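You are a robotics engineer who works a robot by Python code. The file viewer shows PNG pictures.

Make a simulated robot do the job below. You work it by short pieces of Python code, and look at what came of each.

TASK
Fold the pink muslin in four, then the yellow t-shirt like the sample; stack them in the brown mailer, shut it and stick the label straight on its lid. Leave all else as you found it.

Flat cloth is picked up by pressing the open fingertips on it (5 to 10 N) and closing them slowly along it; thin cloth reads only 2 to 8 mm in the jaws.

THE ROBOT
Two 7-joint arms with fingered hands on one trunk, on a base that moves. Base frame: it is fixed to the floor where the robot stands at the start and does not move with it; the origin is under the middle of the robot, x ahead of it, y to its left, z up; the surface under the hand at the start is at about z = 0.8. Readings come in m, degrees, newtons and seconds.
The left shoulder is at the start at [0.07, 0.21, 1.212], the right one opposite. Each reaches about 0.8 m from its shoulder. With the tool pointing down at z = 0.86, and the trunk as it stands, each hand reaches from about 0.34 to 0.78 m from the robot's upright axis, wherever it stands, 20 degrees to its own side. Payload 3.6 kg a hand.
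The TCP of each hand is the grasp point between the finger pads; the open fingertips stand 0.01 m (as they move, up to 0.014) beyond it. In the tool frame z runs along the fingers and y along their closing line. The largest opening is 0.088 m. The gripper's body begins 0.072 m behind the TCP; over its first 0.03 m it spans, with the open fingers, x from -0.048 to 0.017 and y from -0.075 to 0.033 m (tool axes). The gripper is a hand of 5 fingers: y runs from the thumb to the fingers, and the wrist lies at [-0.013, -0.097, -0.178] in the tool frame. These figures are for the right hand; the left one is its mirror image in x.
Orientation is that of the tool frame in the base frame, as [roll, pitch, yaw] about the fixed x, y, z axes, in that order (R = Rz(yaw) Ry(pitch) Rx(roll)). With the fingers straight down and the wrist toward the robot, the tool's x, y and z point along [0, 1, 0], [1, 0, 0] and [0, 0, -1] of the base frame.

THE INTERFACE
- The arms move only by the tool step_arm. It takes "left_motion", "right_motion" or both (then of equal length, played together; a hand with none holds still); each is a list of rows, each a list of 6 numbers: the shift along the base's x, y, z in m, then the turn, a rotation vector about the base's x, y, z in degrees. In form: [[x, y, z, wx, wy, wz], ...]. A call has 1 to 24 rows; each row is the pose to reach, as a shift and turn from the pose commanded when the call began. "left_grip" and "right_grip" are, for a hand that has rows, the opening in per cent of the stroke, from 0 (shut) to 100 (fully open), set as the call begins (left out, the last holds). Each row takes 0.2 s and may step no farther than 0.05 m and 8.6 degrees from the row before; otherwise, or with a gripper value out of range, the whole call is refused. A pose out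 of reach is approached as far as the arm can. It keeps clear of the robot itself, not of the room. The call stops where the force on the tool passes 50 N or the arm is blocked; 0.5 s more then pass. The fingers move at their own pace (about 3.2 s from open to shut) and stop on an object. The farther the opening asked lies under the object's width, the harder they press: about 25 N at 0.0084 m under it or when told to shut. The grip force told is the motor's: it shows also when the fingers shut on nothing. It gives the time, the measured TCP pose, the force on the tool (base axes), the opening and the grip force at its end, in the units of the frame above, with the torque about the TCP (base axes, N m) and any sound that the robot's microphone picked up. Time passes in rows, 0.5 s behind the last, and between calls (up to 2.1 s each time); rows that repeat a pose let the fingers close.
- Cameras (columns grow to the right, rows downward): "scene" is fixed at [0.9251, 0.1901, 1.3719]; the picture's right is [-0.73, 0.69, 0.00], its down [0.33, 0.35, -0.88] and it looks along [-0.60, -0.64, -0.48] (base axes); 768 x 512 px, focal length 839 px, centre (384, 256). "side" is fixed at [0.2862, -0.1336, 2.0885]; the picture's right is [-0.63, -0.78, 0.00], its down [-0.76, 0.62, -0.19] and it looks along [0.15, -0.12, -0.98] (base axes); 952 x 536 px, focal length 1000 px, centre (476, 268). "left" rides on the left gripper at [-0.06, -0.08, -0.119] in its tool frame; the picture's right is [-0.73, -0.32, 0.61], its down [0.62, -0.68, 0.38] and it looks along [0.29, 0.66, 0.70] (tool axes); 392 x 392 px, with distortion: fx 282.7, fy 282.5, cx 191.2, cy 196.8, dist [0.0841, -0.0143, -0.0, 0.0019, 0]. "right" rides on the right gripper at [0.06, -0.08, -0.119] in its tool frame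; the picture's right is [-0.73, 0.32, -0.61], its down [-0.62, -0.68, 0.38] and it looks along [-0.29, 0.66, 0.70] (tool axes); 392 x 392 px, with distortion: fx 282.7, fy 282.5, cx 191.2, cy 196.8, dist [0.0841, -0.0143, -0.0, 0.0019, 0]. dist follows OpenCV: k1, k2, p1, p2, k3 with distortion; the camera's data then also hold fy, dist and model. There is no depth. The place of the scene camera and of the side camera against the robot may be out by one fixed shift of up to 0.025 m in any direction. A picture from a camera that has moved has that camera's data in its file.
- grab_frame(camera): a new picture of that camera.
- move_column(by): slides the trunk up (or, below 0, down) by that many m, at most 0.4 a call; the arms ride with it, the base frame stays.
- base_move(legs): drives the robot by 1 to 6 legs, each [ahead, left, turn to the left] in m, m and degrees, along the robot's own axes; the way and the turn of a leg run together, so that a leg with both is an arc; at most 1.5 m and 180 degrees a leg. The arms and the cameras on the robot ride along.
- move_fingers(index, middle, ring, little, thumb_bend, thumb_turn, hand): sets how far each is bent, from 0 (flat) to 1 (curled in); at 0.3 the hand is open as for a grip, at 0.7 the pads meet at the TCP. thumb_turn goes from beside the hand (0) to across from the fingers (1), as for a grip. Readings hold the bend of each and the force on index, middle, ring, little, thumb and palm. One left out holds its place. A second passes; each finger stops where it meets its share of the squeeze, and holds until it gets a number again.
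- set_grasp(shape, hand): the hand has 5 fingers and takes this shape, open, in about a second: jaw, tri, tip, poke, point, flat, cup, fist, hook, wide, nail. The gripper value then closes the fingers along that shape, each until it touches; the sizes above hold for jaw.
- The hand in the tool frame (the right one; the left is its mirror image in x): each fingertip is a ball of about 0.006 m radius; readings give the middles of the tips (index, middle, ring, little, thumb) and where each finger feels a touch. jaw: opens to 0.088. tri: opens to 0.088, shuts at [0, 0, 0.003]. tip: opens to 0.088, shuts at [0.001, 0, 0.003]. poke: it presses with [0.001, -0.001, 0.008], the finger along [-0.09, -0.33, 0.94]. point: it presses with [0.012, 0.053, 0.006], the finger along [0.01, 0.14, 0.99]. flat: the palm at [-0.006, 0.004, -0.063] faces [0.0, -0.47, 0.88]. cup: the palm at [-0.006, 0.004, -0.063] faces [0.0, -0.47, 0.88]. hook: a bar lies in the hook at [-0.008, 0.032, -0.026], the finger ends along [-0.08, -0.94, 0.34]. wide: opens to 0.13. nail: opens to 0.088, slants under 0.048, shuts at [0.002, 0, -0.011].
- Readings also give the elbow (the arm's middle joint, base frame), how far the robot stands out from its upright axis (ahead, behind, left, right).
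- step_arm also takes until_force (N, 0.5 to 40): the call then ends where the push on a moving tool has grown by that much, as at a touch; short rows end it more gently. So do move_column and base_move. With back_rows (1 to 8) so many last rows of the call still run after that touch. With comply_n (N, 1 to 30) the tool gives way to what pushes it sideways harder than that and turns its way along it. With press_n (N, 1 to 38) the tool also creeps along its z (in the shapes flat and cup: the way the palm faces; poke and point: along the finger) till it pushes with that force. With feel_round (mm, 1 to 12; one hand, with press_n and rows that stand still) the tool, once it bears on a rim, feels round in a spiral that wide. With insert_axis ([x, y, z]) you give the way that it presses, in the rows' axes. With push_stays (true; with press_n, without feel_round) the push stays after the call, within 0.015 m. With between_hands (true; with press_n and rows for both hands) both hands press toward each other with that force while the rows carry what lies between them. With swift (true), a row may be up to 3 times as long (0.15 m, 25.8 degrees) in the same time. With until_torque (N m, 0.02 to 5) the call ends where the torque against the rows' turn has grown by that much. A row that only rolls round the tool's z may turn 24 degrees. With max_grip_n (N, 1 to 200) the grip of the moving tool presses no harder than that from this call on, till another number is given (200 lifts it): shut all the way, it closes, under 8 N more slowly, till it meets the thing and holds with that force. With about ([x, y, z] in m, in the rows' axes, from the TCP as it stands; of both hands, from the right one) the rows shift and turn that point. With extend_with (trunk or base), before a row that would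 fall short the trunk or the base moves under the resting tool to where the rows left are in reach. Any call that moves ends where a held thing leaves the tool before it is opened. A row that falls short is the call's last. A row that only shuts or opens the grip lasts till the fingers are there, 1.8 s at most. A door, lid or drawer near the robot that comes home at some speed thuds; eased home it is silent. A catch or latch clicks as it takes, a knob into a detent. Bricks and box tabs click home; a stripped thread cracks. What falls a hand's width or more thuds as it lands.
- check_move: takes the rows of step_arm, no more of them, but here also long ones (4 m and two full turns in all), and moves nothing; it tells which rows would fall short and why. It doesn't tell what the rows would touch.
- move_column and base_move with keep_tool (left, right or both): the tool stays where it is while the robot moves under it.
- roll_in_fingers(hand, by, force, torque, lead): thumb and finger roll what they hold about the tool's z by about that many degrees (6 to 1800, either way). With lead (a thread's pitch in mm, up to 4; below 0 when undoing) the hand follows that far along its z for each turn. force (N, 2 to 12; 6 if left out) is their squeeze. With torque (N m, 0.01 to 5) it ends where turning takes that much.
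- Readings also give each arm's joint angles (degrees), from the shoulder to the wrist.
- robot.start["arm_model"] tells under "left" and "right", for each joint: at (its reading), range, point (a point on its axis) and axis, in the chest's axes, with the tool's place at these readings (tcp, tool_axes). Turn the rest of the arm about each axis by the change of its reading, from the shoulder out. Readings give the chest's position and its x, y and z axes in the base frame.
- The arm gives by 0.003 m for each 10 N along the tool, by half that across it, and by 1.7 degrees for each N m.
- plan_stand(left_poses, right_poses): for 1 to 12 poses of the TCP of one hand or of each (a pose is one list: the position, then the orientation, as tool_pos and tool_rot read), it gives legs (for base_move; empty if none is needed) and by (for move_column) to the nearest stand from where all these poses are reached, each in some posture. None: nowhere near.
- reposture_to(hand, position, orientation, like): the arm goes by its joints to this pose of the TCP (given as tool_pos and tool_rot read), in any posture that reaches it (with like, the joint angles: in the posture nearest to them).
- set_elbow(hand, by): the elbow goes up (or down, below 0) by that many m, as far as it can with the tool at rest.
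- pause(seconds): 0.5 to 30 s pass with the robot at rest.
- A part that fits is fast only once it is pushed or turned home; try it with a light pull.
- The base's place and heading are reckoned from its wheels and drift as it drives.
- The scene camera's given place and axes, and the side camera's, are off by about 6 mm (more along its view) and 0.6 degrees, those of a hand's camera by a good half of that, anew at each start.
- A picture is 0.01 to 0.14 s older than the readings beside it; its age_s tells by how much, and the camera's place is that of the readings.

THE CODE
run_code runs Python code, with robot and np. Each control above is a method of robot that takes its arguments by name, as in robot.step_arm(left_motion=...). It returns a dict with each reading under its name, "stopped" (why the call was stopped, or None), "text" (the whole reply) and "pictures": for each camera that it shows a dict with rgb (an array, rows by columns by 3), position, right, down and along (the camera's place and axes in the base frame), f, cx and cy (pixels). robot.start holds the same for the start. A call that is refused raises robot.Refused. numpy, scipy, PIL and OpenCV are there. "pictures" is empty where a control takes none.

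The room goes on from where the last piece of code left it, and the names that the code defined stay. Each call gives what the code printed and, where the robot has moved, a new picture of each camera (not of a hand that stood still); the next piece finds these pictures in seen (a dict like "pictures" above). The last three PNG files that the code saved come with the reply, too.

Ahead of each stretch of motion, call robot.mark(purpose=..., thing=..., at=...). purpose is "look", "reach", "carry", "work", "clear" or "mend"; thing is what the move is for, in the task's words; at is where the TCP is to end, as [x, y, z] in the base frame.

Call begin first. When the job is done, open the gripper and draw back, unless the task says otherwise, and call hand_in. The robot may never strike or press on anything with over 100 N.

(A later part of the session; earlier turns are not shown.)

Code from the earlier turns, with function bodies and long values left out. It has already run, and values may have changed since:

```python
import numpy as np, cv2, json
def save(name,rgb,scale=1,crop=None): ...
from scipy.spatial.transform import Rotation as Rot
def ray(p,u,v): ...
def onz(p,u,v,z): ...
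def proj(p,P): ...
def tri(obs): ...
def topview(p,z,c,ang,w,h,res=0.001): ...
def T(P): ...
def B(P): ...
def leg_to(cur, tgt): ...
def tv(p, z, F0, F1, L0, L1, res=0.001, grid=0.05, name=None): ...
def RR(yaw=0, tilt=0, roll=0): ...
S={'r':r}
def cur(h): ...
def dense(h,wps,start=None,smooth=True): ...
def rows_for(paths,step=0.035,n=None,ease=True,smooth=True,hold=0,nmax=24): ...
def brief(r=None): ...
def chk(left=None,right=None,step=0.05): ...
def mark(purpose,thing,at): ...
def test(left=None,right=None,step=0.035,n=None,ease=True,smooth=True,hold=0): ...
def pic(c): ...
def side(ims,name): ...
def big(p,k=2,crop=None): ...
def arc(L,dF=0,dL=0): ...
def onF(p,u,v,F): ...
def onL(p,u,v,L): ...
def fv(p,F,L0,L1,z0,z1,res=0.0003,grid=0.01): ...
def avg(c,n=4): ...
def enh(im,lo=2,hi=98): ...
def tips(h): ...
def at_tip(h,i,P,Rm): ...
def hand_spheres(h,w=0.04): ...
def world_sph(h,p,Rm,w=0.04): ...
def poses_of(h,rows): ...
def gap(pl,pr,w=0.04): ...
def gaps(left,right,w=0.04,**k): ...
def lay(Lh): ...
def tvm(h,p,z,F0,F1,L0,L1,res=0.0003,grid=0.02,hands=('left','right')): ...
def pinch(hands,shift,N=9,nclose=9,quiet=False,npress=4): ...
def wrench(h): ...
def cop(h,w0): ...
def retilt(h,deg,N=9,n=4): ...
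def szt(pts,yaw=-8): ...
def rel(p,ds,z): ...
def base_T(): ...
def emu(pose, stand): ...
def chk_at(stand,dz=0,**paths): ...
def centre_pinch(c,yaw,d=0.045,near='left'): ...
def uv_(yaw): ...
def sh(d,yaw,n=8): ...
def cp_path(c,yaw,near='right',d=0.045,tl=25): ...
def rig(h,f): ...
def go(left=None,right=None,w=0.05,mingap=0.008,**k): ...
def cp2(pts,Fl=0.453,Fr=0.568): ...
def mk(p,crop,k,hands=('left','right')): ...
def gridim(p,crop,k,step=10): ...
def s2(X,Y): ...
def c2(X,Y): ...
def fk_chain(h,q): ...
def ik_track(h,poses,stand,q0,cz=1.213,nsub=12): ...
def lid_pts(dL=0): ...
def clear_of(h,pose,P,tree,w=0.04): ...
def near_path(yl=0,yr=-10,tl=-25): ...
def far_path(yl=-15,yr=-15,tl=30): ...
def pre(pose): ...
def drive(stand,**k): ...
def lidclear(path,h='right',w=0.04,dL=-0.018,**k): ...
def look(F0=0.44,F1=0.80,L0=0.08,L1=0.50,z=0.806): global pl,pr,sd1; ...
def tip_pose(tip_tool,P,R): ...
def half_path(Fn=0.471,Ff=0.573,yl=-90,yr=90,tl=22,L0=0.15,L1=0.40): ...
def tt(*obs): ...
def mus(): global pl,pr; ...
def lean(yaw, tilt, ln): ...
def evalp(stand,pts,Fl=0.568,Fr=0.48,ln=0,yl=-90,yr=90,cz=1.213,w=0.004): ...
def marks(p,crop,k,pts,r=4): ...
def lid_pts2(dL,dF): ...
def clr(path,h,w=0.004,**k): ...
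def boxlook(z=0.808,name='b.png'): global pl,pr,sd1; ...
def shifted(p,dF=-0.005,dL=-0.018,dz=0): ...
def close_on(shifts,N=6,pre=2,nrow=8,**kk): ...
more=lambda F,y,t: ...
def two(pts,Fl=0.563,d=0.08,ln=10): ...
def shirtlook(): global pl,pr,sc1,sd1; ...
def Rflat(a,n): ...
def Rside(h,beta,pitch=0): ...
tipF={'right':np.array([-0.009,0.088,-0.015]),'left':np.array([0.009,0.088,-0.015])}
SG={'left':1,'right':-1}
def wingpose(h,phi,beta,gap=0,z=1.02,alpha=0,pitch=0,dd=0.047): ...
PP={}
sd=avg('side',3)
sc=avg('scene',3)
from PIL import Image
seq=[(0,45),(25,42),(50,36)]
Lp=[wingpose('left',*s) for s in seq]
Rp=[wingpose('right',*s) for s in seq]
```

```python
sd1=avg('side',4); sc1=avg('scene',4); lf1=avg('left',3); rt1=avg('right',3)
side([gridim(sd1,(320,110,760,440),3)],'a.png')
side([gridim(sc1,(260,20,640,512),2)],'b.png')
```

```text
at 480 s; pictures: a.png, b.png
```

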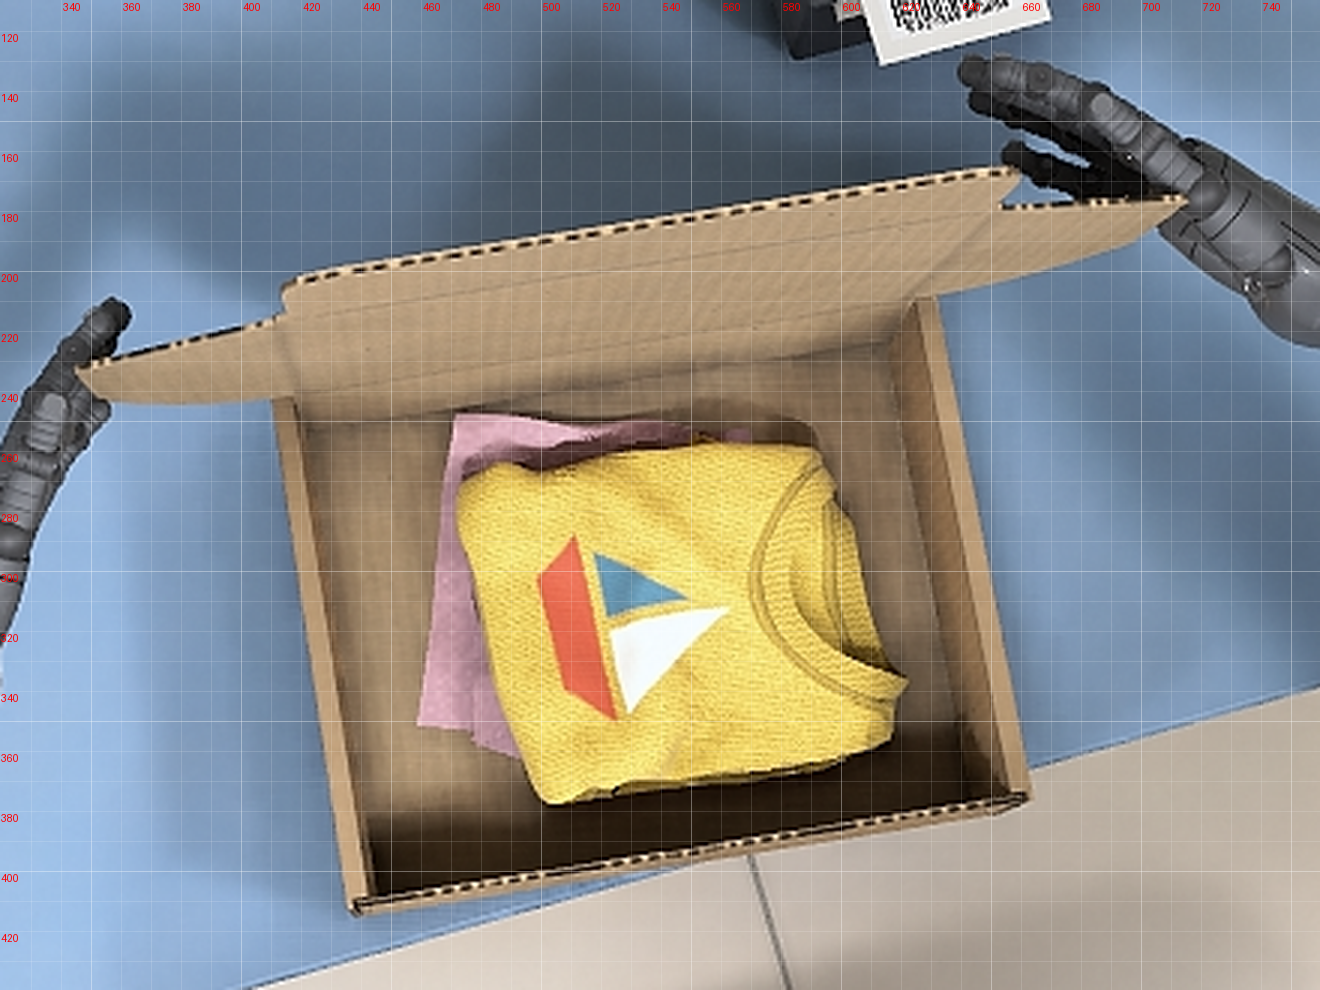

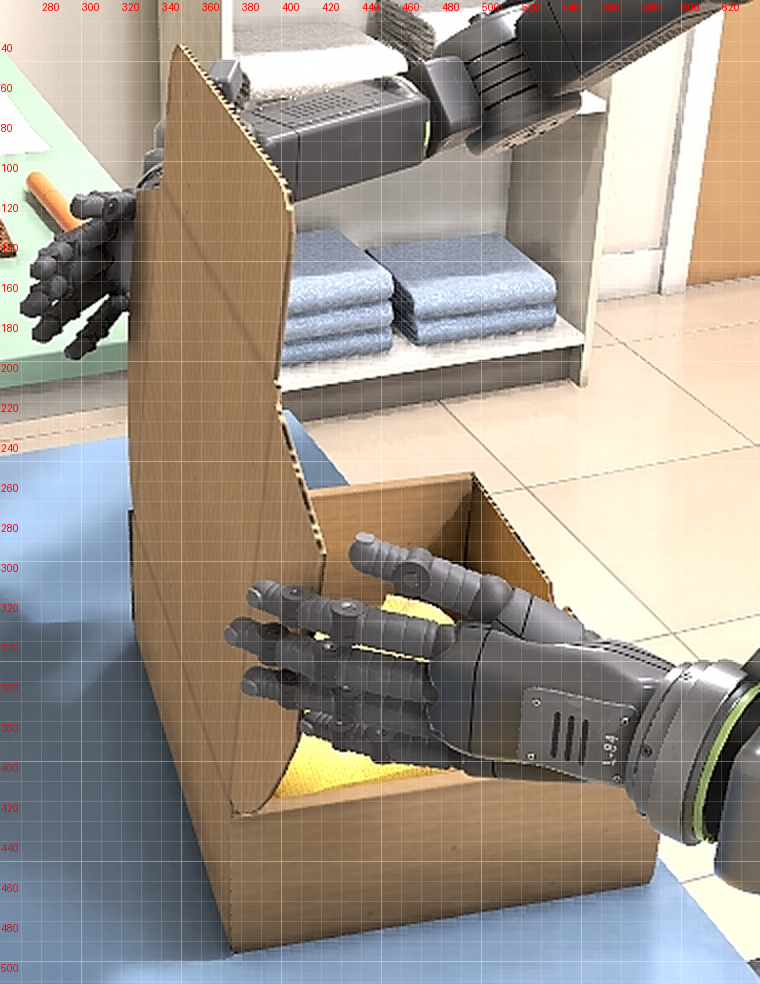

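```python
s1=shifted(sd1,-0.006,-0.019)
for nm,(u,v) in dict(FL=(436.5,414.5),FR=(662.5,376.5),RL=(410.5,242.5),RR=(631.5,208.5)).items():
    print(nm,np.round(T(onz(s1,u,v,0.889)),4))
print('edge',[np.round(T(onz(s1,u,v,0.801)),4) for u,v in ((405,439),(759,338))])
for nm,(u,v,z) in dict(wl=(345,233,1.06),wr=(715,176,1.06),cl=(414,215,1.093),cr=(653,178,1.093),tl=(420,203,1.166),tr=(655,167,1.166)).items():
    print(nm,np.round(T(onz(s1,u,v,z)),4))
r=S['r']; print(r['text'])
```

```text
FL [0.3726 0.0031 0.889 ]
FR [ 0.3431 -0.269   0.889 ]
RL [ 0.5828 -0.0211  0.889 ]
RR [ 0.5507 -0.295   0.889 ]
edge [array([0.3582, 0.052 , 0.801 ]), array([ 0.3592, -0.422 ,  0.801 ])]
wl [0.5724 0.0418 1.06  ]
wr [ 0.5264 -0.3532  1.06  ]
cl [ 0.5633 -0.0331  1.093 ]
cr [ 0.5347 -0.2806  1.093 ]
tl [ 0.5545 -0.0413  1.166 ]
tr [ 0.5281 -0.2672  1.166 ]
time: 480.4
left_tool_pos: [0.4777, -0.1812, 1.0287]
left_tool_rot: [-172.4, 89.3, 66.9]
left_ft_force: [5.2, 5.6, 0.9]
left_wrist_torque: [0.06, -0.07, 0.31]
left_gripper_width: 0.0806
left_grasp_force: 0.1
left_shape: flat
left_bend: [0.0, 0.01, 0.0, 0.01, 0.7, 0.0]
left_finger forces: [0.6, 0.0, 4.0, 2.4, 0.1, 0.0]
left_fingertips: [[-0.01, 0.0817, -0.0212], [0.009, 0.0888, -0.0163], [0.0265, 0.0854, -0.0238], [0.0465, 0.0638, -0.0301], [-0.0339, 0.0473, -0.0398]]
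left_touch: [[-0.0101, 0.0645, -0.0302], -, [0.0272, 0.0682, -0.0287], [0.0473, 0.067, -0.029], -]
left_joint angles: [17.3, 51.1, -24.9, 96.9, 140.3, -39.2, 2.8]
left_elbow: [0.259, 0.211, 1.029]
right_tool_pos: [0.3488, -0.4778, 1.029]
right_tool_rot: [-117.0, -89.8, 11.0]
right_ft_force: [-7.1, -5.1, 1.2]
right_wrist_torque: [-0.14, 0.09, -0.49]
right_gripper_width: 0.0806
right_grasp_force: 0.0
right_shape: flat
right_bend: [0.01, 0.0, 0.0, 0.04, 0.7, 0.0]
right_finger forces: [0.0, 0.0, 0.0, 0.0, 5.5, 0.2]
right_fingertips: [[0.0102, 0.0806, -0.0215], [-0.0087, 0.0893, -0.0156], [-0.0266, 0.082, -0.02], [-0.0465, 0.0603, -0.027], [0.0344, 0.0479, -0.0403]]
right_touch: [-, -, -, -, [0.0221, 0.0079, -0.0548]]
right_joint angles: [19.8, 50.3, -28.6, 97.3, 140.7, -37.1, 2.7]
right_elbow: [-0.087, -0.597, 1.028]
left joints allow a turn about the tool's z of: [60.0, -100.0]
right joints allow a turn about the tool's z of: [110.0, -60.0]
trunk travel left (down, up): [-0.75, 0.19]
robot x, y, heading: [-0.0571, -0.1305, -24.0]
stands out: [0.61, 0.27, 0.52, 0.51]
chest position: [-0.0583, -0.1319, 1.2135]
chest axes: [[0.9151, -0.4033, -0.0022], [0.4033, 0.9151, 0.0001], [0.002, -0.001, 1.0]]
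stops so far: 4, the hardest at 75 N
at 480 s; pictures: none, as the robot has not moved
```

```python
def Rz_side(h,bz,psi=0,pitch=0):
    s=1 if h=='right' else -1; b=np.radians(bz)
    z=np.array([np.cos(b),s*np.sin(b),0]); y=np.array([np.sin(b),-s*np.cos(b),0]); x=np.cross(y,z)
    return Rot.from_euler('z',psi,degrees=True).as_matrix()@np.stack([x,y,z],1)
def wpinch(h,M,psi,phi,bz,r=0.045,z=1.02,dy=0,dz=0):
    # M: middle of the lid panel (F,L) at the pinch height; psi: heading of the box
    o=SG[h]; f=np.radians(phi); Q=Rot.from_euler('z',psi,degrees=True).as_matrix()
    p=Q@np.array([-r*np.sin(f),o*(0.1245+r*np.cos(f)),0])+np.array([M[0],M[1],z])
    R=Rz_side(h,bz,psi)
    return (p+R@np.array([0,dy,dz-0.003]),R)
print(SG)
M0=np.array([0.5545,-0.1565]); psi0=-6.5
Lp=[wpinch('left',M0,psi0,0,70,r=0.100)]; Rp=[wpinch('right',M0,psi0,0,70,r=0.100)]
print(Lp[0][0],Rp[0][0])
print(test(Lp,Rp,step=0.025)[1:])
mark('mend','brown mailer',Rp[-1][0])
r=go(Lp,Rp,step=0.025)
```

```text
{'left': 1, 'right': -1}
[0.5792 0.0695 1.02  ] [ 0.5277 -0.3822  1.02  ]
(True, ['every row is in reach'])
t 482.9 stopped None base [-0.0007 -0.1424] -0.6313685140804637 chest z 1.2133
left [0.5779 0.0671 1.0205] yaw -167.4 tilt -179.8 roll -89.7 F [1.8 1.8 2.5] w 0.0 g 0.1 ff [0.0, 0.1, 0.0, 0.0, 0.0, 0.1] q [16.9, 48.0, -22.4, 93.0, 136.8, -22.8, 4.0]
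right [ 0.5277 -0.3804  1.0205] yaw -53.4 tilt -27.5 roll 89.8 F [-2.7 -0.3  1.5] w 0.0806 g 0.1 ff [0.0, 0.0, 0.0, 0.0, 0.0, 0.1] q [-1.3, 54.1, -14.3, 111.0, 136.2, -2.2, 4.9]
["left joints allow a turn about the tool's z of: [70.0, -120.0]", "right joints allow a turn about the tool's z of: [20.0, -90.0]", 'stops so far: 4, the hardest at 75 N']
at 483 s; pictures: scene, right, left, side
```

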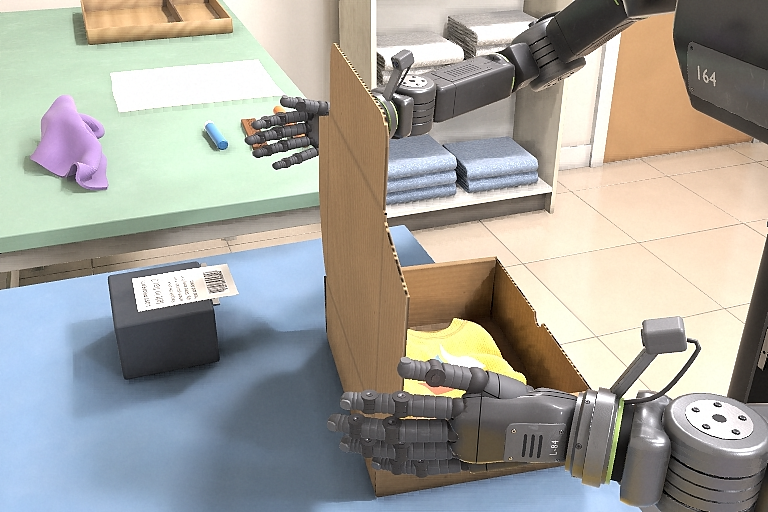

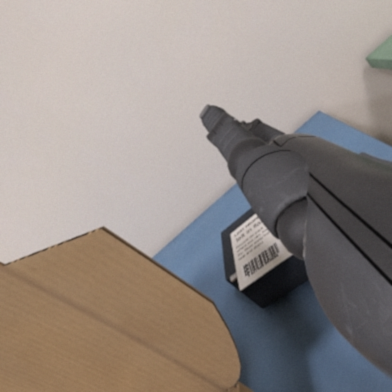

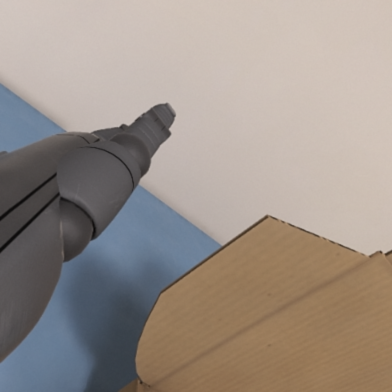

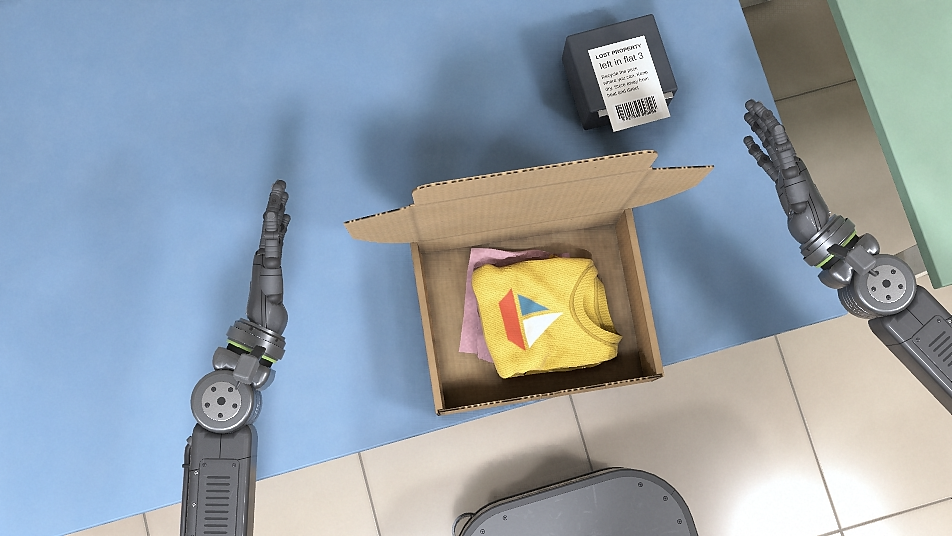

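```python
mark('reach','brown mailer',Rp[-1][0])
S['r']=robot.set_grasp(shape='tri',hand='left')
S['r']=robot.set_grasp(shape='tri',hand='right')
print(S['r']['left_fingertips'],S['r']['right_fingertips'])
sd2=avg('side',4); sc2=avg('scene',4); lf2=avg('left',3); rt2=avg('right',3)
side([gridim(sd2,(260,110,800,440),2.5)],'a.png')
side([gridim(lf2,(0,0,392,392),2),gridim(rt2,(0,0,392,392),2)],'b.png')
```

```text
[[-0.007, 0.0494, 0.0022], [0.0066, 0.0505, 0.003], [0.021, -0.006, -0.0456], [0.0295, -0.0065, -0.0522], [-0.0003, -0.0491, 0.0012]] [[0.0074, 0.0497, 0.0014], [-0.0084, 0.0504, 0.004], [-0.0213, -0.0061, -0.0405], [-0.0303, -0.0069, -0.046], [0.0079, -0.0419, 0.0027]]
at 485 s; pictures: scene, left, side, a.png, b.png
```

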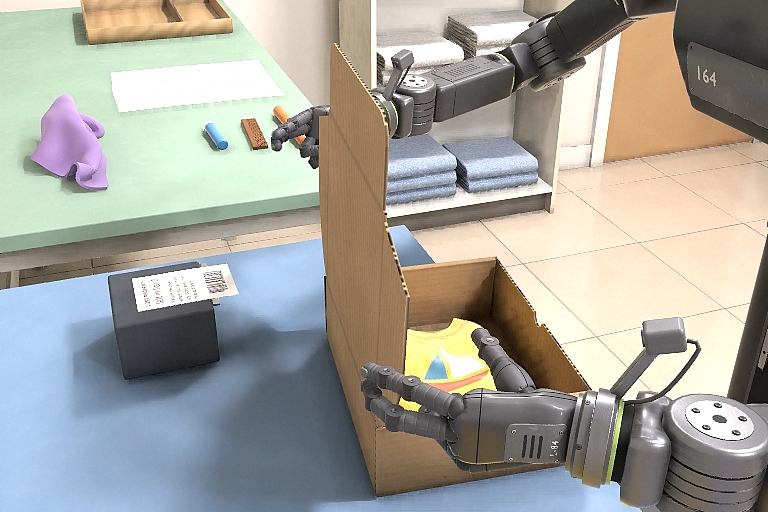

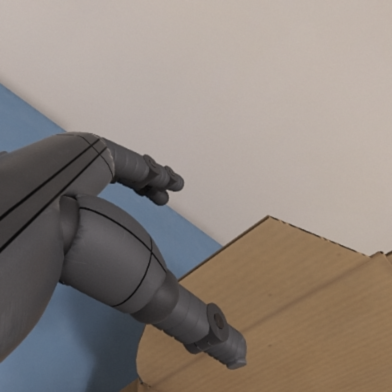

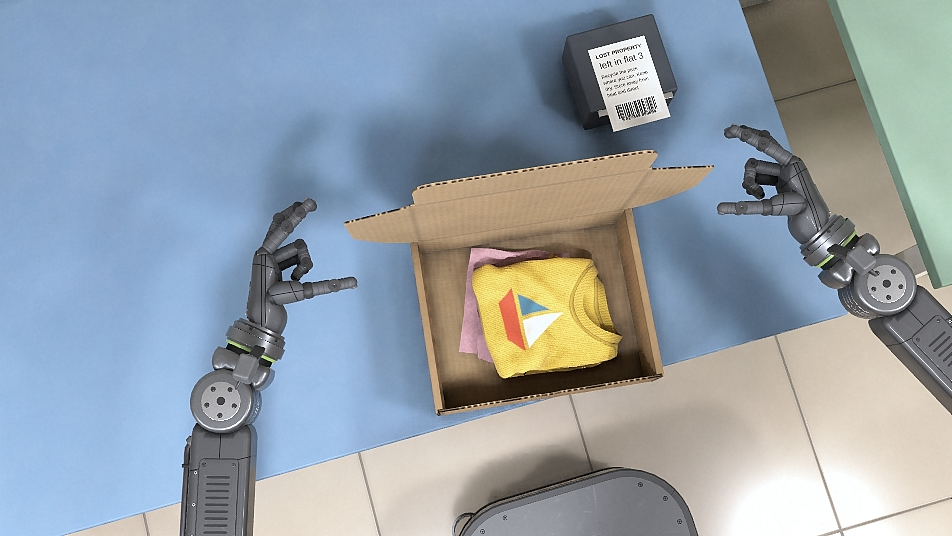

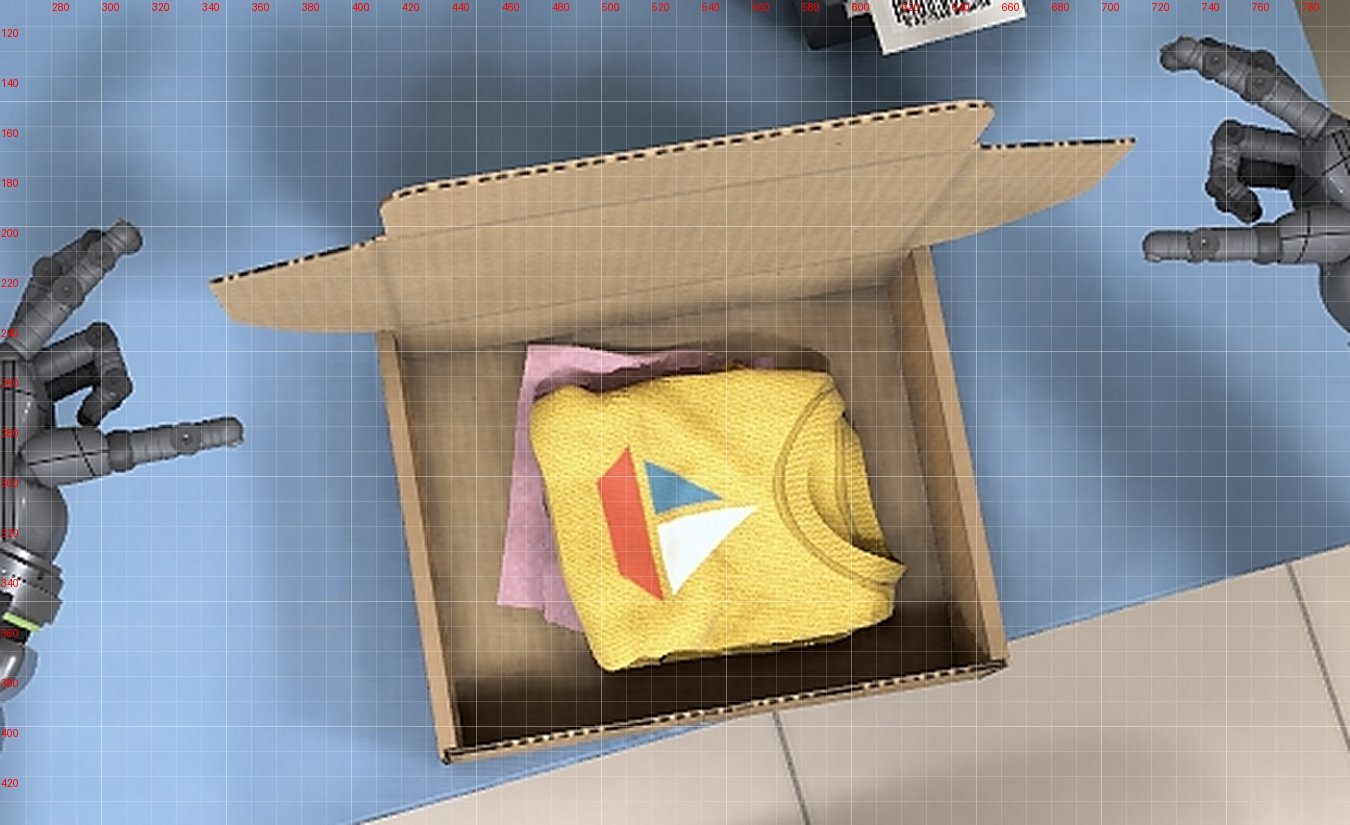

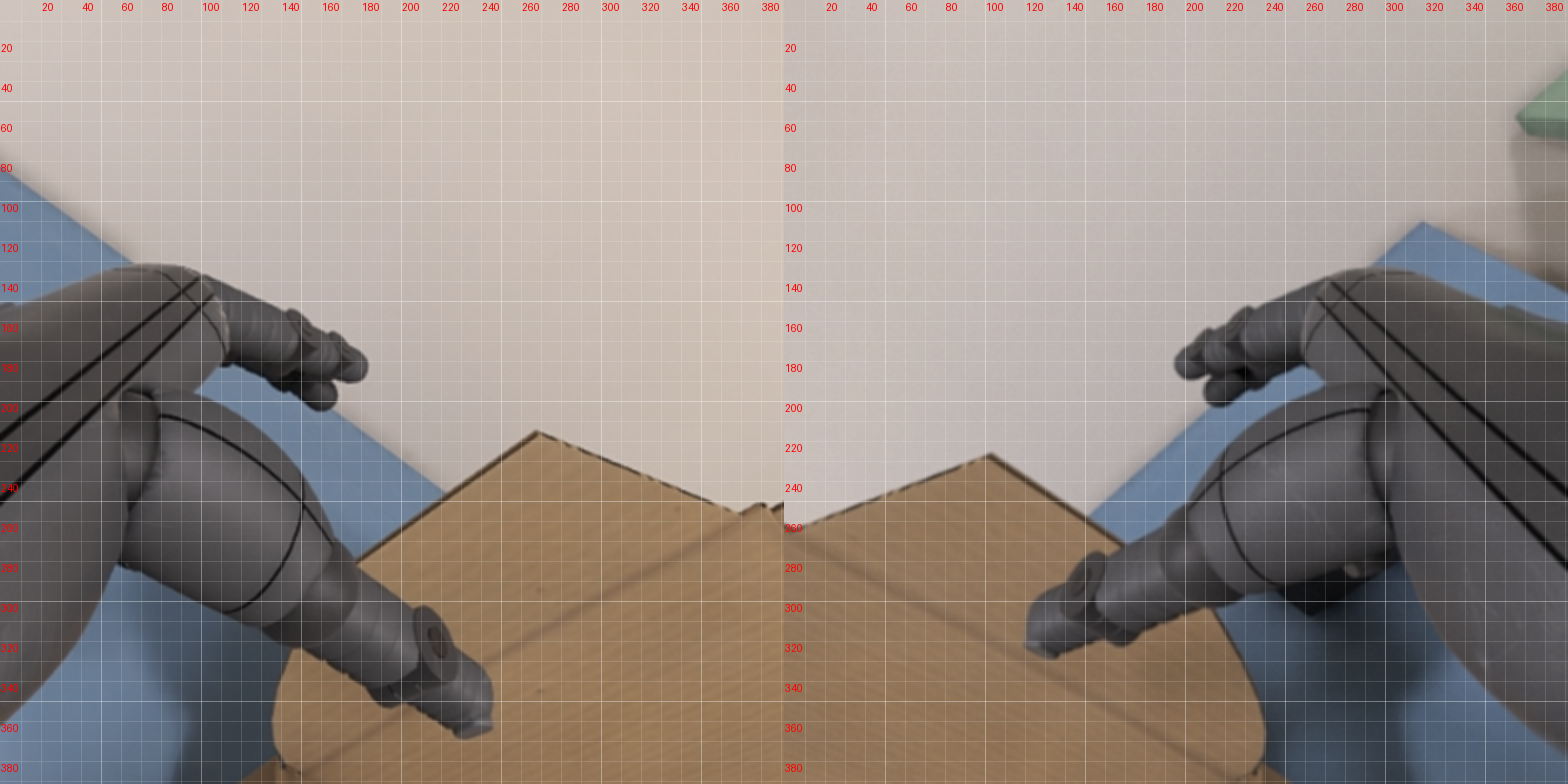

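```python
s2=shifted(sd2,-0.006,-0.019)
print('wl',tt((s2,343.5,222.5),(lf2,268,215)))
print('wr',tt((s2,713,165.5),(rt2,103.5,226.5)))
print('cl',tt((s2,406,206),(lf2,369,256)))
print('cr',tt((s2,652,168.3),(rt2,5,264)))
for nm,(u,v,z) in dict(wl=(343.5,222.5,1.06),wr=(713,165.5,1.06),cl=(412,204,1.093),cr=(648,168,1.093),tl=(420,186,1.166),tr=(650,150.5,1.166)).items():
    print(nm,np.round(T(onz(s2,u,v,z)),4))
print(tips('left'));print(tips('right'))
S['r']=robot.grab_frame(camera='side') if False else S['r']
for h in ('left','right'):
    p,R=cur(h)
    print(h,[np.round(proj(s2,B(p+R@np.array(t))),1) for t in ([0.007*(-SG[h]),0.0494,0.002],[0,-0.049,0.001])])
```

```text
wl (array([0.5874, 0.0432, 1.0583]), array([0.0039, 0.0039]))
wr (array([ 0.5378, -0.3545,  1.0611]), array([0., 0.]))
cl (array([ 0.5782, -0.0268,  1.0858]), array([0.0018, 0.0018]))
cr (array([ 0.546 , -0.284 ,  1.0871]), array([0.0003, 0.0003]))
wl [0.5839 0.0405 1.06  ]
wr [ 0.538  -0.3548  1.06  ]
cl [ 0.575  -0.0342  1.093 ]
cr [ 0.5463 -0.2788  1.093 ]
tl [ 0.5706 -0.0456  1.166 ]
tr [ 0.5451 -0.2675  1.166 ]
[[0.6267 0.0764 1.0274]
 [0.628  0.0759 1.0138]
 [0.5622 0.1107 0.9991]
 [0.5603 0.117  0.9905]
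 [0.5305 0.0556 1.0205]]
[[ 0.5729 -0.4009  1.0279]
 [ 0.5746 -0.3989  1.0121]
 [ 0.5043 -0.4142  0.9994]
 [ 0.5012 -0.4189  0.9905]
 [ 0.4911 -0.3597  1.0286]]
left [array([305.7, 201.4]), array([346.7, 280.9])]
right [array([735.4, 134.1]), array([723. , 220.8])]
at 485 s; pictures: none, as the robot has not moved
```

```python
M0=np.array([0.563,-0.156]); psi0=-6.8; RP=0.056
Lp=[wpinch('left',M0,psi0,0,74,r=RP)]; Rp=[wpinch('right',M0,psi0,0,74,r=RP)]
print(Lp[0][0],Rp[0][0])
mark('reach','brown mailer',Rp[-1][0])
r=go(Lp,Rp,n=9,hold=7,left_grip=0,right_grip=0,max_grip_n=16)
print(r['left_fingertips'],r['left_touch']);print(r['right_fingertips'],r['right_touch']); print(r['left_wrist_torque'],r['right_wrist_torque'])
```

```text
[0.5839 0.0262 1.02  ] [ 0.5405 -0.338   1.02  ]
t 488.5 stopped None base [-0.0007 -0.1424] -0.6313685140804637 chest z 1.214
left [0.5835 0.0258 1.0212] yaw 175.2 tilt -165.9 roll -89.6 F [1.9 0.7 3.2] w 0.0 g 15.6 ff [10.3, 6.8, 0.1, 0.0, 17.3, 0.0] q [22.7, 45.7, -29.4, 92.1, 135.8, -21.7, 4.9]
right [ 0.5402 -0.3374  1.0208] yaw 120.2 tilt 143.1 roll 89.5 F [-2.2 -0.1  5.7] w 0.0006 g 15.9 ff [8.2, 8.5, 0.1, 0.1, 14.1, 0.0] q [8.2, 52.3, -25.2, 109.5, 134.8, 0.2, 5.6]
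["left joints allow a turn about the tool's z of: [70.0, -120.0]", "right joints allow a turn about the tool's z of: [20.0, -90.0]", 'stops so far: 4, the hardest at 75 N']
[[-0.0061, 0.0022, 0.0034], [0.0111, 0.0027, 0.0025], [0.0202, -0.0056, -0.0502], [0.0297, -0.0055, -0.0548], [0.0012, -0.008, 0.002]] [[-0.0059, -0.001, 0.0017], [0.0109, -0.0018, 0.0008], None, None, [0.0012, -0.0042, 0.0027]]
[[0.0017, 0.0013, 0.0015], [-0.0084, 0.0019, 0.0034], [-0.0201, -0.0065, -0.0496], [-0.0294, -0.0069, -0.0559], [-0.0012, -0.009, 0.0017]] [[0.0012, -0.0014, 0.0017], [-0.0072, -0.0015, 0.002], None, None, [-0.0013, -0.0051, 0.0024]]
[-0.07, 0.04, -0.31] [-0.28, 0.33, -0.08]
at 489 s; pictures: scene, right, left, side
```

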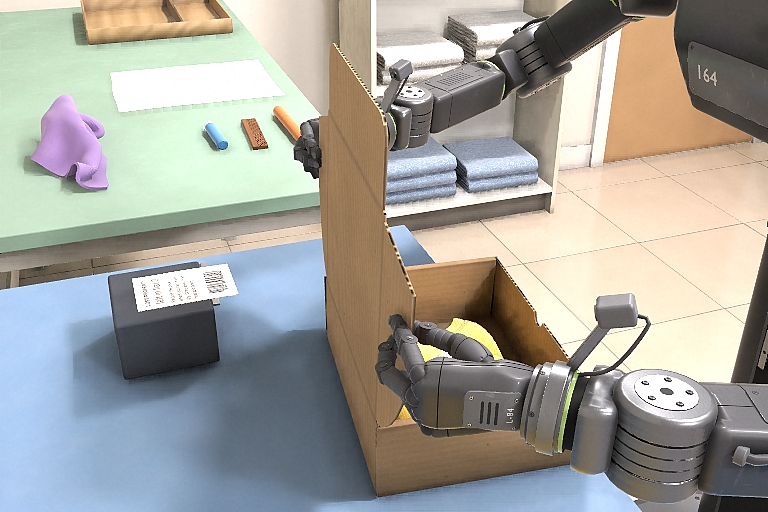

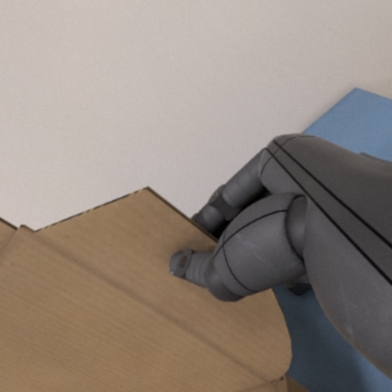

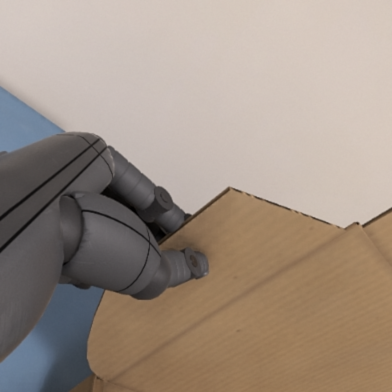

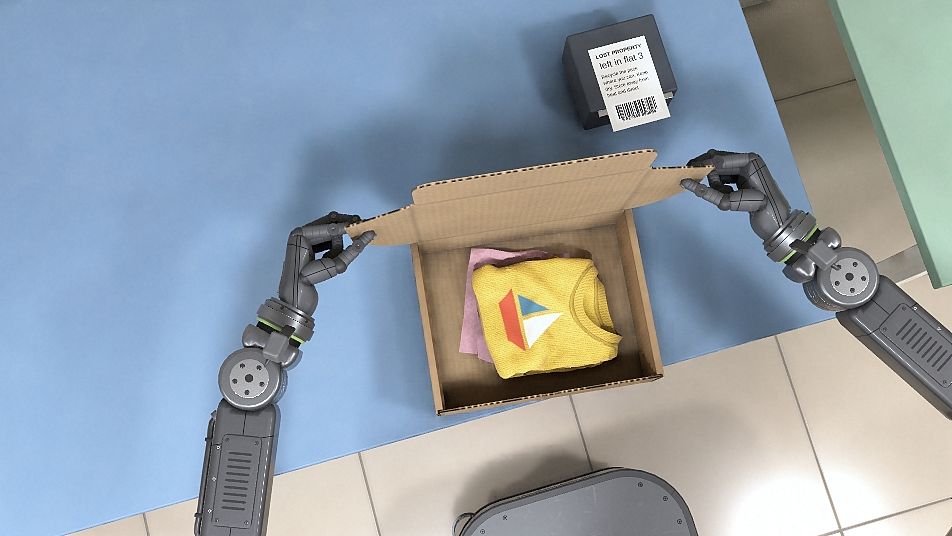

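```python
M1=np.array([0.632,-0.139])
seq=[(0.35,12,55),(0.7,28,38),(1.0,45,27)]
def wp(h,s,phi,bz,**k): return wpinch(h,M0+s*(M1-M0),psi0*(1-s),phi,bz,r=RP,**k)
Lp=[wp('left',*s) for s in seq]; Rp=[wp('right',*s) for s in seq]
for p in Lp+Rp: print(np.round(p[0],3))
t=test(Lp,Rp,n=14); print(t[1:]); print(np.round(gaps(Lp,Rp,w=0.004,n=14),3))
assert t[1]
mark('work','brown mailer',Rp[-1][0])
r=go(Lp,Rp,n=14,w=0.004,until_force=25)
print(r['left_fingertips'],r['left_touch']);print(r['right_fingertips'],r['right_touch']); print(r['left_wrist_torque'],r['right_wrist_torque'])
```

```text
[0.588 0.032 1.02 ]
[0.589 0.033 1.02 ]
[0.59  0.026 1.02 ]
[ 0.56 -0.33  1.02]
[ 0.576 -0.319  1.02 ]
[ 0.59  -0.304  1.02 ]
(True, ['every row is in reach'])
[0.342 0.342 0.341 0.34  0.338 0.335 0.332 0.329 0.326 0.303 0.27  0.239
 0.216 0.204]
t 492.3 stopped None base [-0.0007 -0.1424] -0.6313685140804637 chest z 1.2139
left [0.5882 0.0265 1.021 ] yaw 36.9 tilt 25.8 roll -89.8 F [2.3 1.8 9.9] w 0.0 g 15.6 ff [16.1, 2.9, 0.1, 0.0, 20.4, 0.1] q [23.9, 38.7, -47.8, 112.7, 138.0, 61.8, -9.1]
right [ 0.5889 -0.3067  1.0194] yaw -119.6 tilt -56.6 roll 89.6 F [-1.8 -4.2  4.8] w 0.0 g 16.1 ff [11.0, 6.9, 0.1, 0.0, 15.7, 0.1] q [20.0, 31.8, -42.0, 111.5, 136.1, 58.4, -15.1]
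["left joints allow a turn about the tool's z of: [240.0, -30.0]", "right joints allow a turn about the tool's z of: [30.0, -250.0]", 'stops so far: 4, the hardest at 75 N']
[[-0.004, 0.0025, 0.0036], [0.0078, 0.0018, 0.0023], [0.0214, -0.0044, -0.0551], [0.0309, -0.0049, -0.0595], [0.0014, -0.0091, 0.0014]] [[-0.0045, 0.0015, -0.0136], [0.0081, -0.0019, 0.001], None, None, [0.0006, -0.0052, 0.0034]]
[[0.0072, 0.0023, 0.0025], [-0.0093, 0.0005, 0.0031], [-0.0212, -0.0039, -0.0546], [-0.0309, -0.0034, -0.0595], [0.0003, -0.0089, 0.0022]] [[0.0079, -0.0017, 0.0028], [-0.0078, -0.0031, 0.0023], None, None, [0.0, -0.0049, 0.0039]]
[0.03, 0.53, -0.39] [-0.01, 0.34, 0.28]
at 492 s; pictures: scene, right, left, side
```

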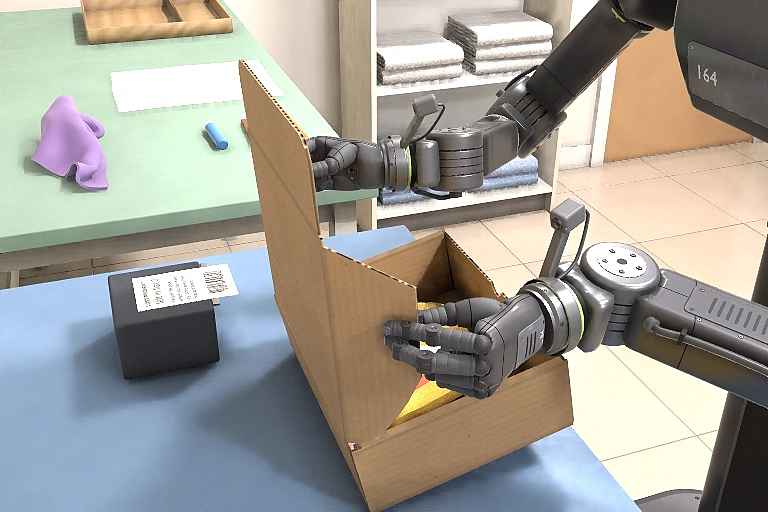

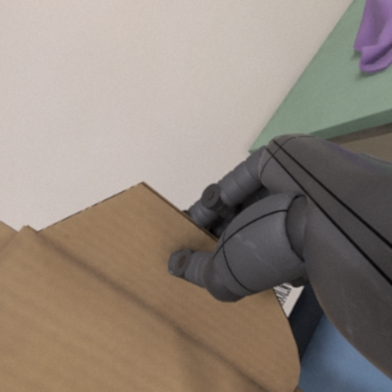

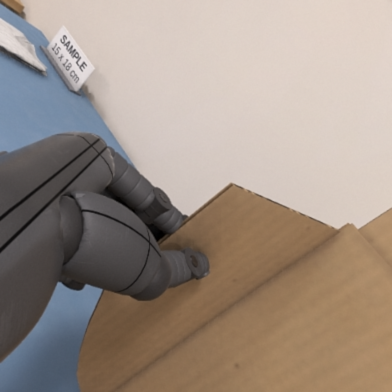

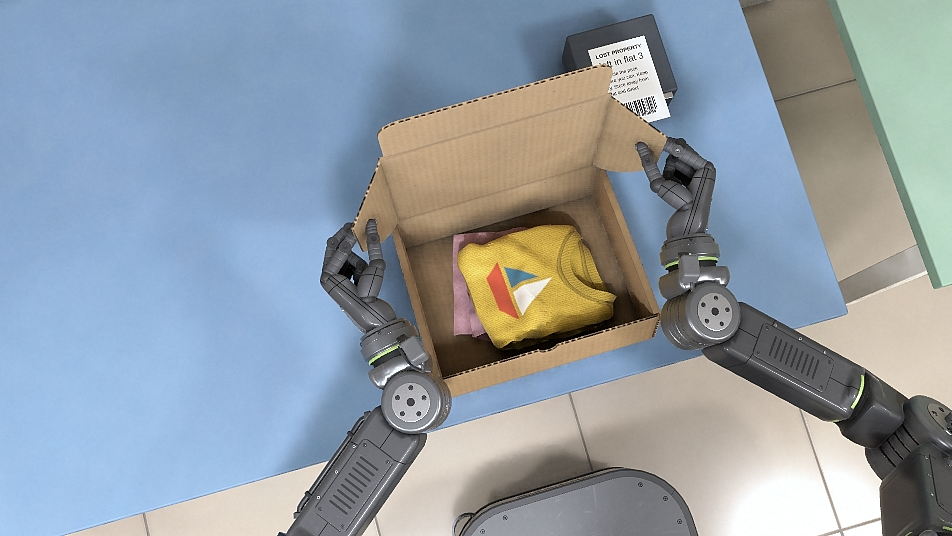

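```python
sd3=avg('side',4); sc3=avg('scene',4); lf3=avg('left',3); rt3=avg('right',3)
side([gridim(sd3,(310,50,750,410),2.8)],'a.png')
side([gridim(sc3,(220,40,620,512),2.2)],'b.png')
```

```text
at 493 s; pictures: a.png, b.png
```

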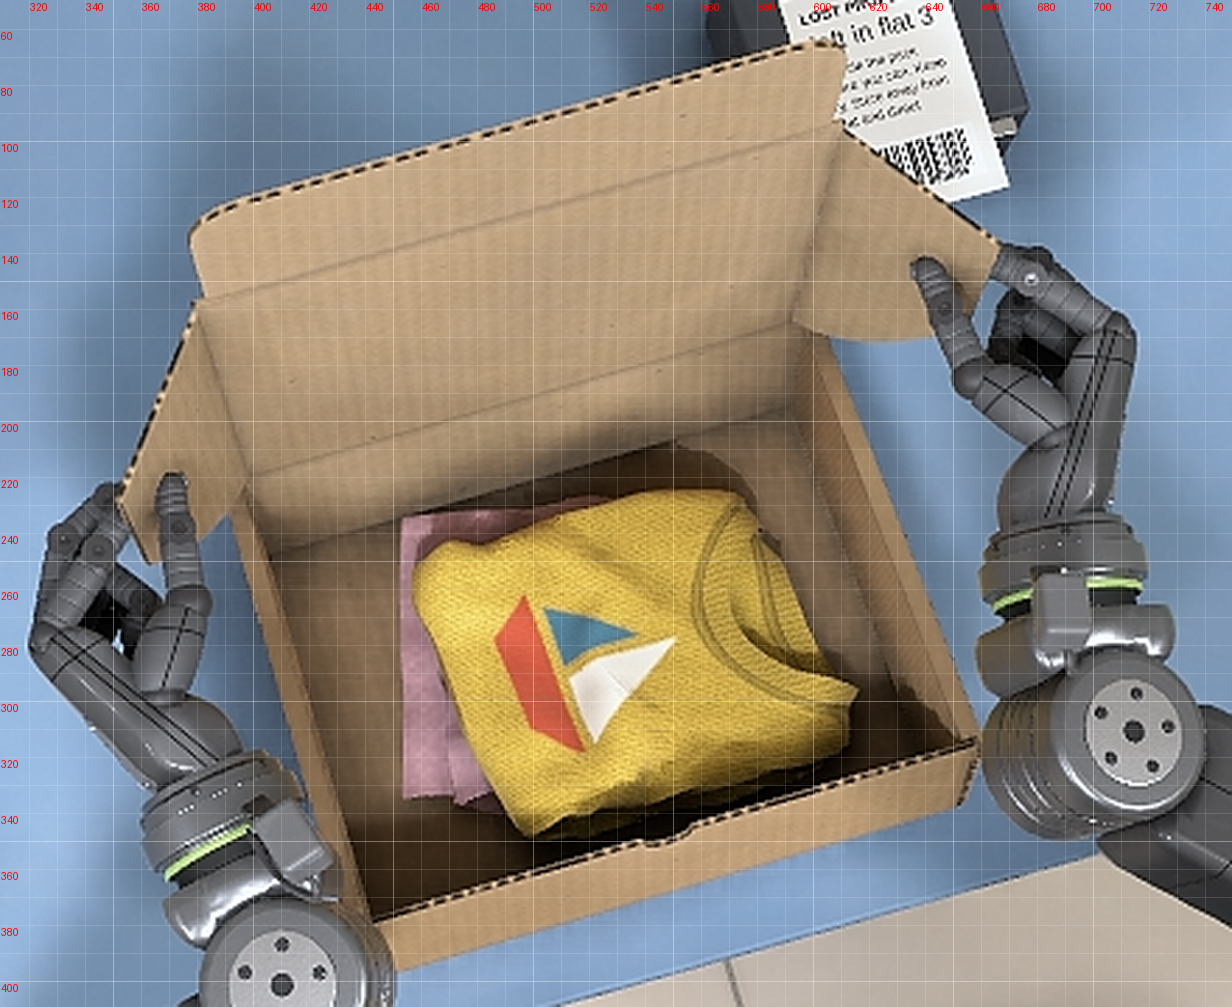

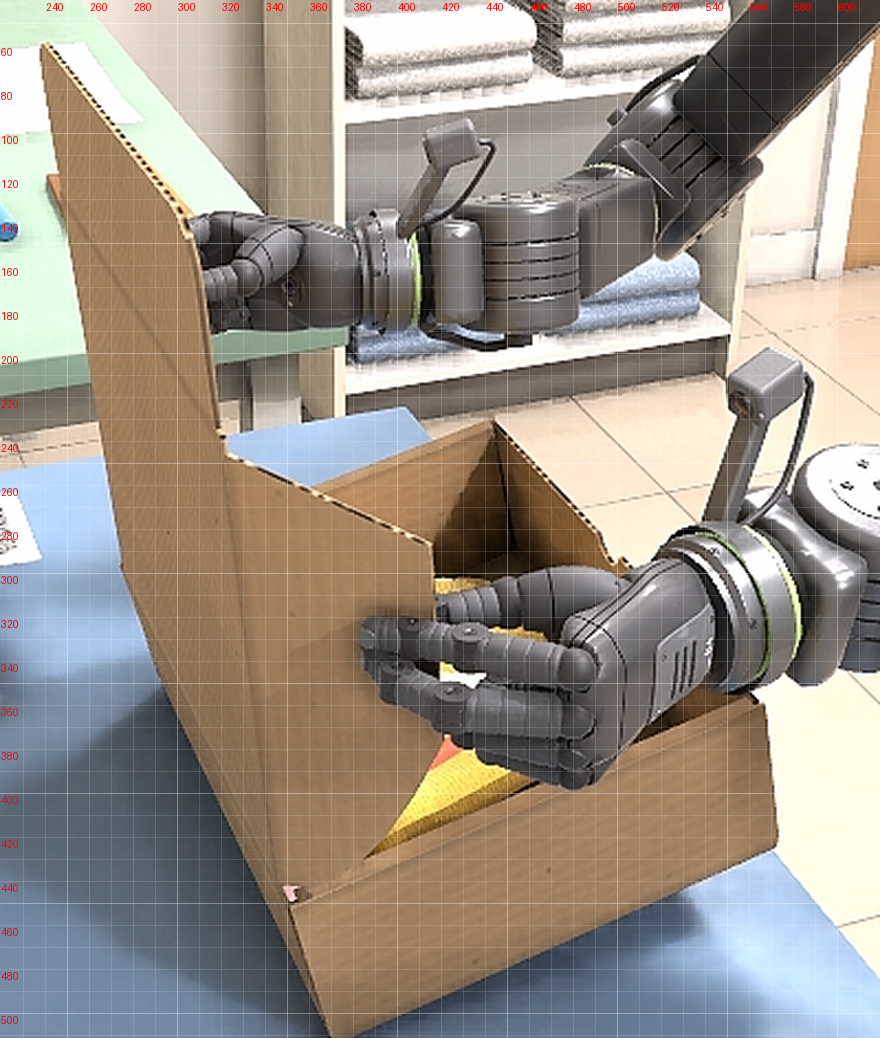

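```python
from scipy.optimize import least_squares
BW,BD,BH,LL,FLP,WW=0.272,0.211,0.088,0.203,0.076,0.075
def Ry(a): return Rot.from_euler('y',a,degrees=True).as_matrix()
def Rzz(a): return Rot.from_euler('z',a,degrees=True).as_matrix()
def boxpts(F,L,psi,th=0,lam=0,pl=0,pr=0,fl=0,z=0.801):
    # origin: middle of the rear bottom edge. th>0: front lifted. lam>0: lid closes (toward the robot) relative to the box
    Q=Rzz(psi)@Ry(th); o=np.array([F,L,z]); P={}
    for n,l in (('L',BW/2),('R',-BW/2)):
        P['r'+n+'b']=[0,l,0]; P['r'+n+'t']=[0,l,BH]; P['f'+n+'b']=[-BD,l,0]; P['f'+n+'t']=[-BD,l,BH]
    H=np.array([-0.0015,0,BH]); Ql=Ry(-lam)
    for n,s,ph in (('L',1,pl),('R',-1,pr)):
        f=np.radians(ph); u=np.array([-np.sin(f),s*np.cos(f),0])
        P['c'+n]=H+Ql@np.array([0,s*0.1245,LL]); P['h'+n]=H+np.array([0,s*0.1245,0])
        P['w'+n]=H+Ql@(np.array([0,s*0.1245,0.171])+WW*u)
        P['v'+n]=H+Ql@(np.array([0,s*0.1245,0.086])+WW*u)
        P['t'+n]=H+Ql@(np.array([0,s*0.113,LL])+Ry(-fl)@np.array([0,0,FLP]))
    return {k:o+Q@np.array(v,float) for k,v in P.items()}
def camadj(p,x):
    q=dict(p); Rr=Rot.from_rotvec(x[3:6]).as_matrix()
    q['position']=list(np.array(p['position'])+x[:3])
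    for k in ('right','down','along'): q[k]=list(Rr@np.array(p[k]))
    return q
obs_sc1=dict(rLb=(376.5,496),rLt=(375.5,427.5),fLb=(586,461),fRt=(496,256),rRt=(325,275),rRb=(327,339))
obs_sd1=dict(fLt=(436.5,414.5),fRt=(662.5,376.5),rLt=(410,242),rRt=(631.5,208))
obs_sc0=dict(rLt=(331.5,456),fLt=(551,402),fLb=(544,469),fRt=(436,263.5))
obs_sd0=dict(fLt=(431.5,379),fRt=(649,314),rLt=(385.5,210.5),rRt=(600,152.5))
obs_sc3=dict(rLb=(371,512),rLt=(352,451),fLt=(567,359),fLb=(573,424),fRt=(445,230.5),rRt=(275,297),wL=(416.5,287),cL=(321,238))
obs_sd3=dict(fRt=(659.5,313),fRb=(654,337),wL=(351,227),wR=(666,137),cL=(381,157),cR=(608,94))
def res(x):
    c=camadj(sc3,x[:6]); out=[]
    for pr_,osd,osc in ((list(x[6:9]),obs_sd0,obs_sc0),(list(x[9:12]),obs_sd1,obs_sc1),(list(x[12:19]),obs_sd3,obs_sc3)):
        P=boxpts(*pr_)
        out+=[proj(s2,B(P[k]))-v for k,v in osd.items()]+[proj(c,B(P[k]))-v for k,v in osc.items()]
    return np.concatenate(out+[x[:3]/0.03,x[3:6]/0.02])
x0=np.array([0]*6+[0.63,-0.138,0,0.567,-0.158,-6.6,0.6,-0.14,0,12,3,45,45],float)
f=least_squares(res,x0); print(np.round(f.x,4),np.sqrt(np.mean(f.fun**2))); print(np.round(f.fun,1))
XSC=f.x[:6]
P=boxpts(*f.x[12:19]); print({k:np.round(v,3).tolist() for k,v in P.items()})
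```

```text
[-0.0052 -0.0169  0.0101  0.0067 -0.0024  0.0024  0.6303 -0.1388  0.1089
  0.5682 -0.1584 -6.5605  0.597  -0.1405  1.0135 12.0991  6.2913 47.017
 47.0138] 1.4882979027386762
[-0.1 -3.7 -0.8  0.1  0.9 -0.1 -2.9  0.4  2.4 -3.3  0.6 -2.1 -1.3  2.1
  0.7  0.6  1.5 -1.8  0.3 -0.   2.1 -0.6 -1.6 -0.6  0.7  2.5  1.6 -1.7
 -1.2  2.1  0.6 -0.   0.3  0.6  0.6 -0.9  0.6  1.4 -1.6  1.3 -0.2  2.6
  1.4  0.8 -0.5  1.1  0.4 -1.1  1.9  3.6  0.4 -2.1 -1.4 -1.7 -0.5  1.9
 -2.3 -0.6 -1.  -2.9 -0.4  0.9 -1.8  0.8 -0.2 -0.6  0.3  0.3 -0.1  0.1]
{'rLb': [0.595, -0.005, 0.801], 'rLt': [0.613, -0.004, 0.887], 'fLb': [0.388, -0.008, 0.845], 'fLt': [0.407, -0.008, 0.931], 'rRb': [0.599, -0.276, 0.801], 'rRt': [0.618, -0.276, 0.887], 'fRb': [0.393, -0.28, 0.845], 'fRt': [0.412, -0.28, 0.931], 'cL': [0.632, -0.015, 1.089], 'hL': [0.612, -0.016, 0.887], 'wL': [0.574, 0.035, 1.063], 'vL': [0.565, 0.035, 0.978], 'tL': [0.64, -0.027, 1.165], 'cR': [0.637, -0.264, 1.089], 'hR': [0.616, -0.265, 0.887], 'wR': [0.58, -0.316, 1.063], 'vR': [0.571, -0.317, 0.978], 'tR': [0.644, -0.253, 1.165]}
at 493 s; pictures: none, as the robot has not moved
```

```python
M1=np.array([0.630,-0.139])
seq=[(1,48,26,1.026),(1,56,24,1.027),(1,66,22,1.027)]
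Lp=[wp('left',s[0],s[1],s[2],z=s[3]) for s in seq]; Rp=[wp('right',s[0],s[1],s[2],z=s[3]) for s in seq]
t=test(Lp,Rp,n=10); print(t[1:]); print(np.round(gaps(Lp,Rp,w=0.004,n=10),3))
assert t[1]
mark('mend','brown mailer',Rp[-1][0])
r=go(Lp,Rp,n=10,w=0.004,until_force=25)
print(r['left_touch']);print(r['right_touch']); print(r['left_wrist_torque'],r['right_wrist_torque'])
```

```text
(True, ['every row is in reach'])
[0.205 0.199 0.193 0.185 0.176 0.167 0.157 0.147 0.139 0.134]
t 495.1 stopped None base [-0.0007 -0.1424] -0.6313685140804637 chest z 1.214
left [0.5776 0.0122 1.0245] yaw 112.2 tilt -43.6 roll -89.9 F [5.2 5.8 4.2] w 0.0 g 15.8 ff [13.6, 5.6, 0.1, 0.0, 15.4, 0.0] q [20.4, 30.6, -44.7, 114.0, 132.9, 68.5, -15.3]
right [ 0.5767 -0.286   1.026 ] yaw 2.9 tilt 70.8 roll 89.7 F [-1.7 -4.7  1.3] w 0.0 g 16.1 ff [8.1, 8.4, 0.1, 0.0, 12.9, 0.0] q [19.6, 26.2, -43.7, 113.0, 131.1, 66.5, -18.5]
["left joints allow a turn about the tool's z of: [320.0, -40.0]", "right joints allow a turn about the tool's z of: [40.0, -320.0]", 'stops so far: 4, the hardest at 75 N']
[[-0.0044, -0.0004, 0.0044], [0.0084, -0.0007, 0.0028], None, None, [0.0024, -0.0038, 0.0021]]
[[0.0065, -0.0016, 0.0028], [-0.0078, -0.0022, 0.0031], None, None, [-0.0009, -0.0048, 0.0021]]
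[-0.09, 0.46, -0.04] [-0.02, 0.33, 0.18]
at 495 s; pictures: scene, right, left, side
```

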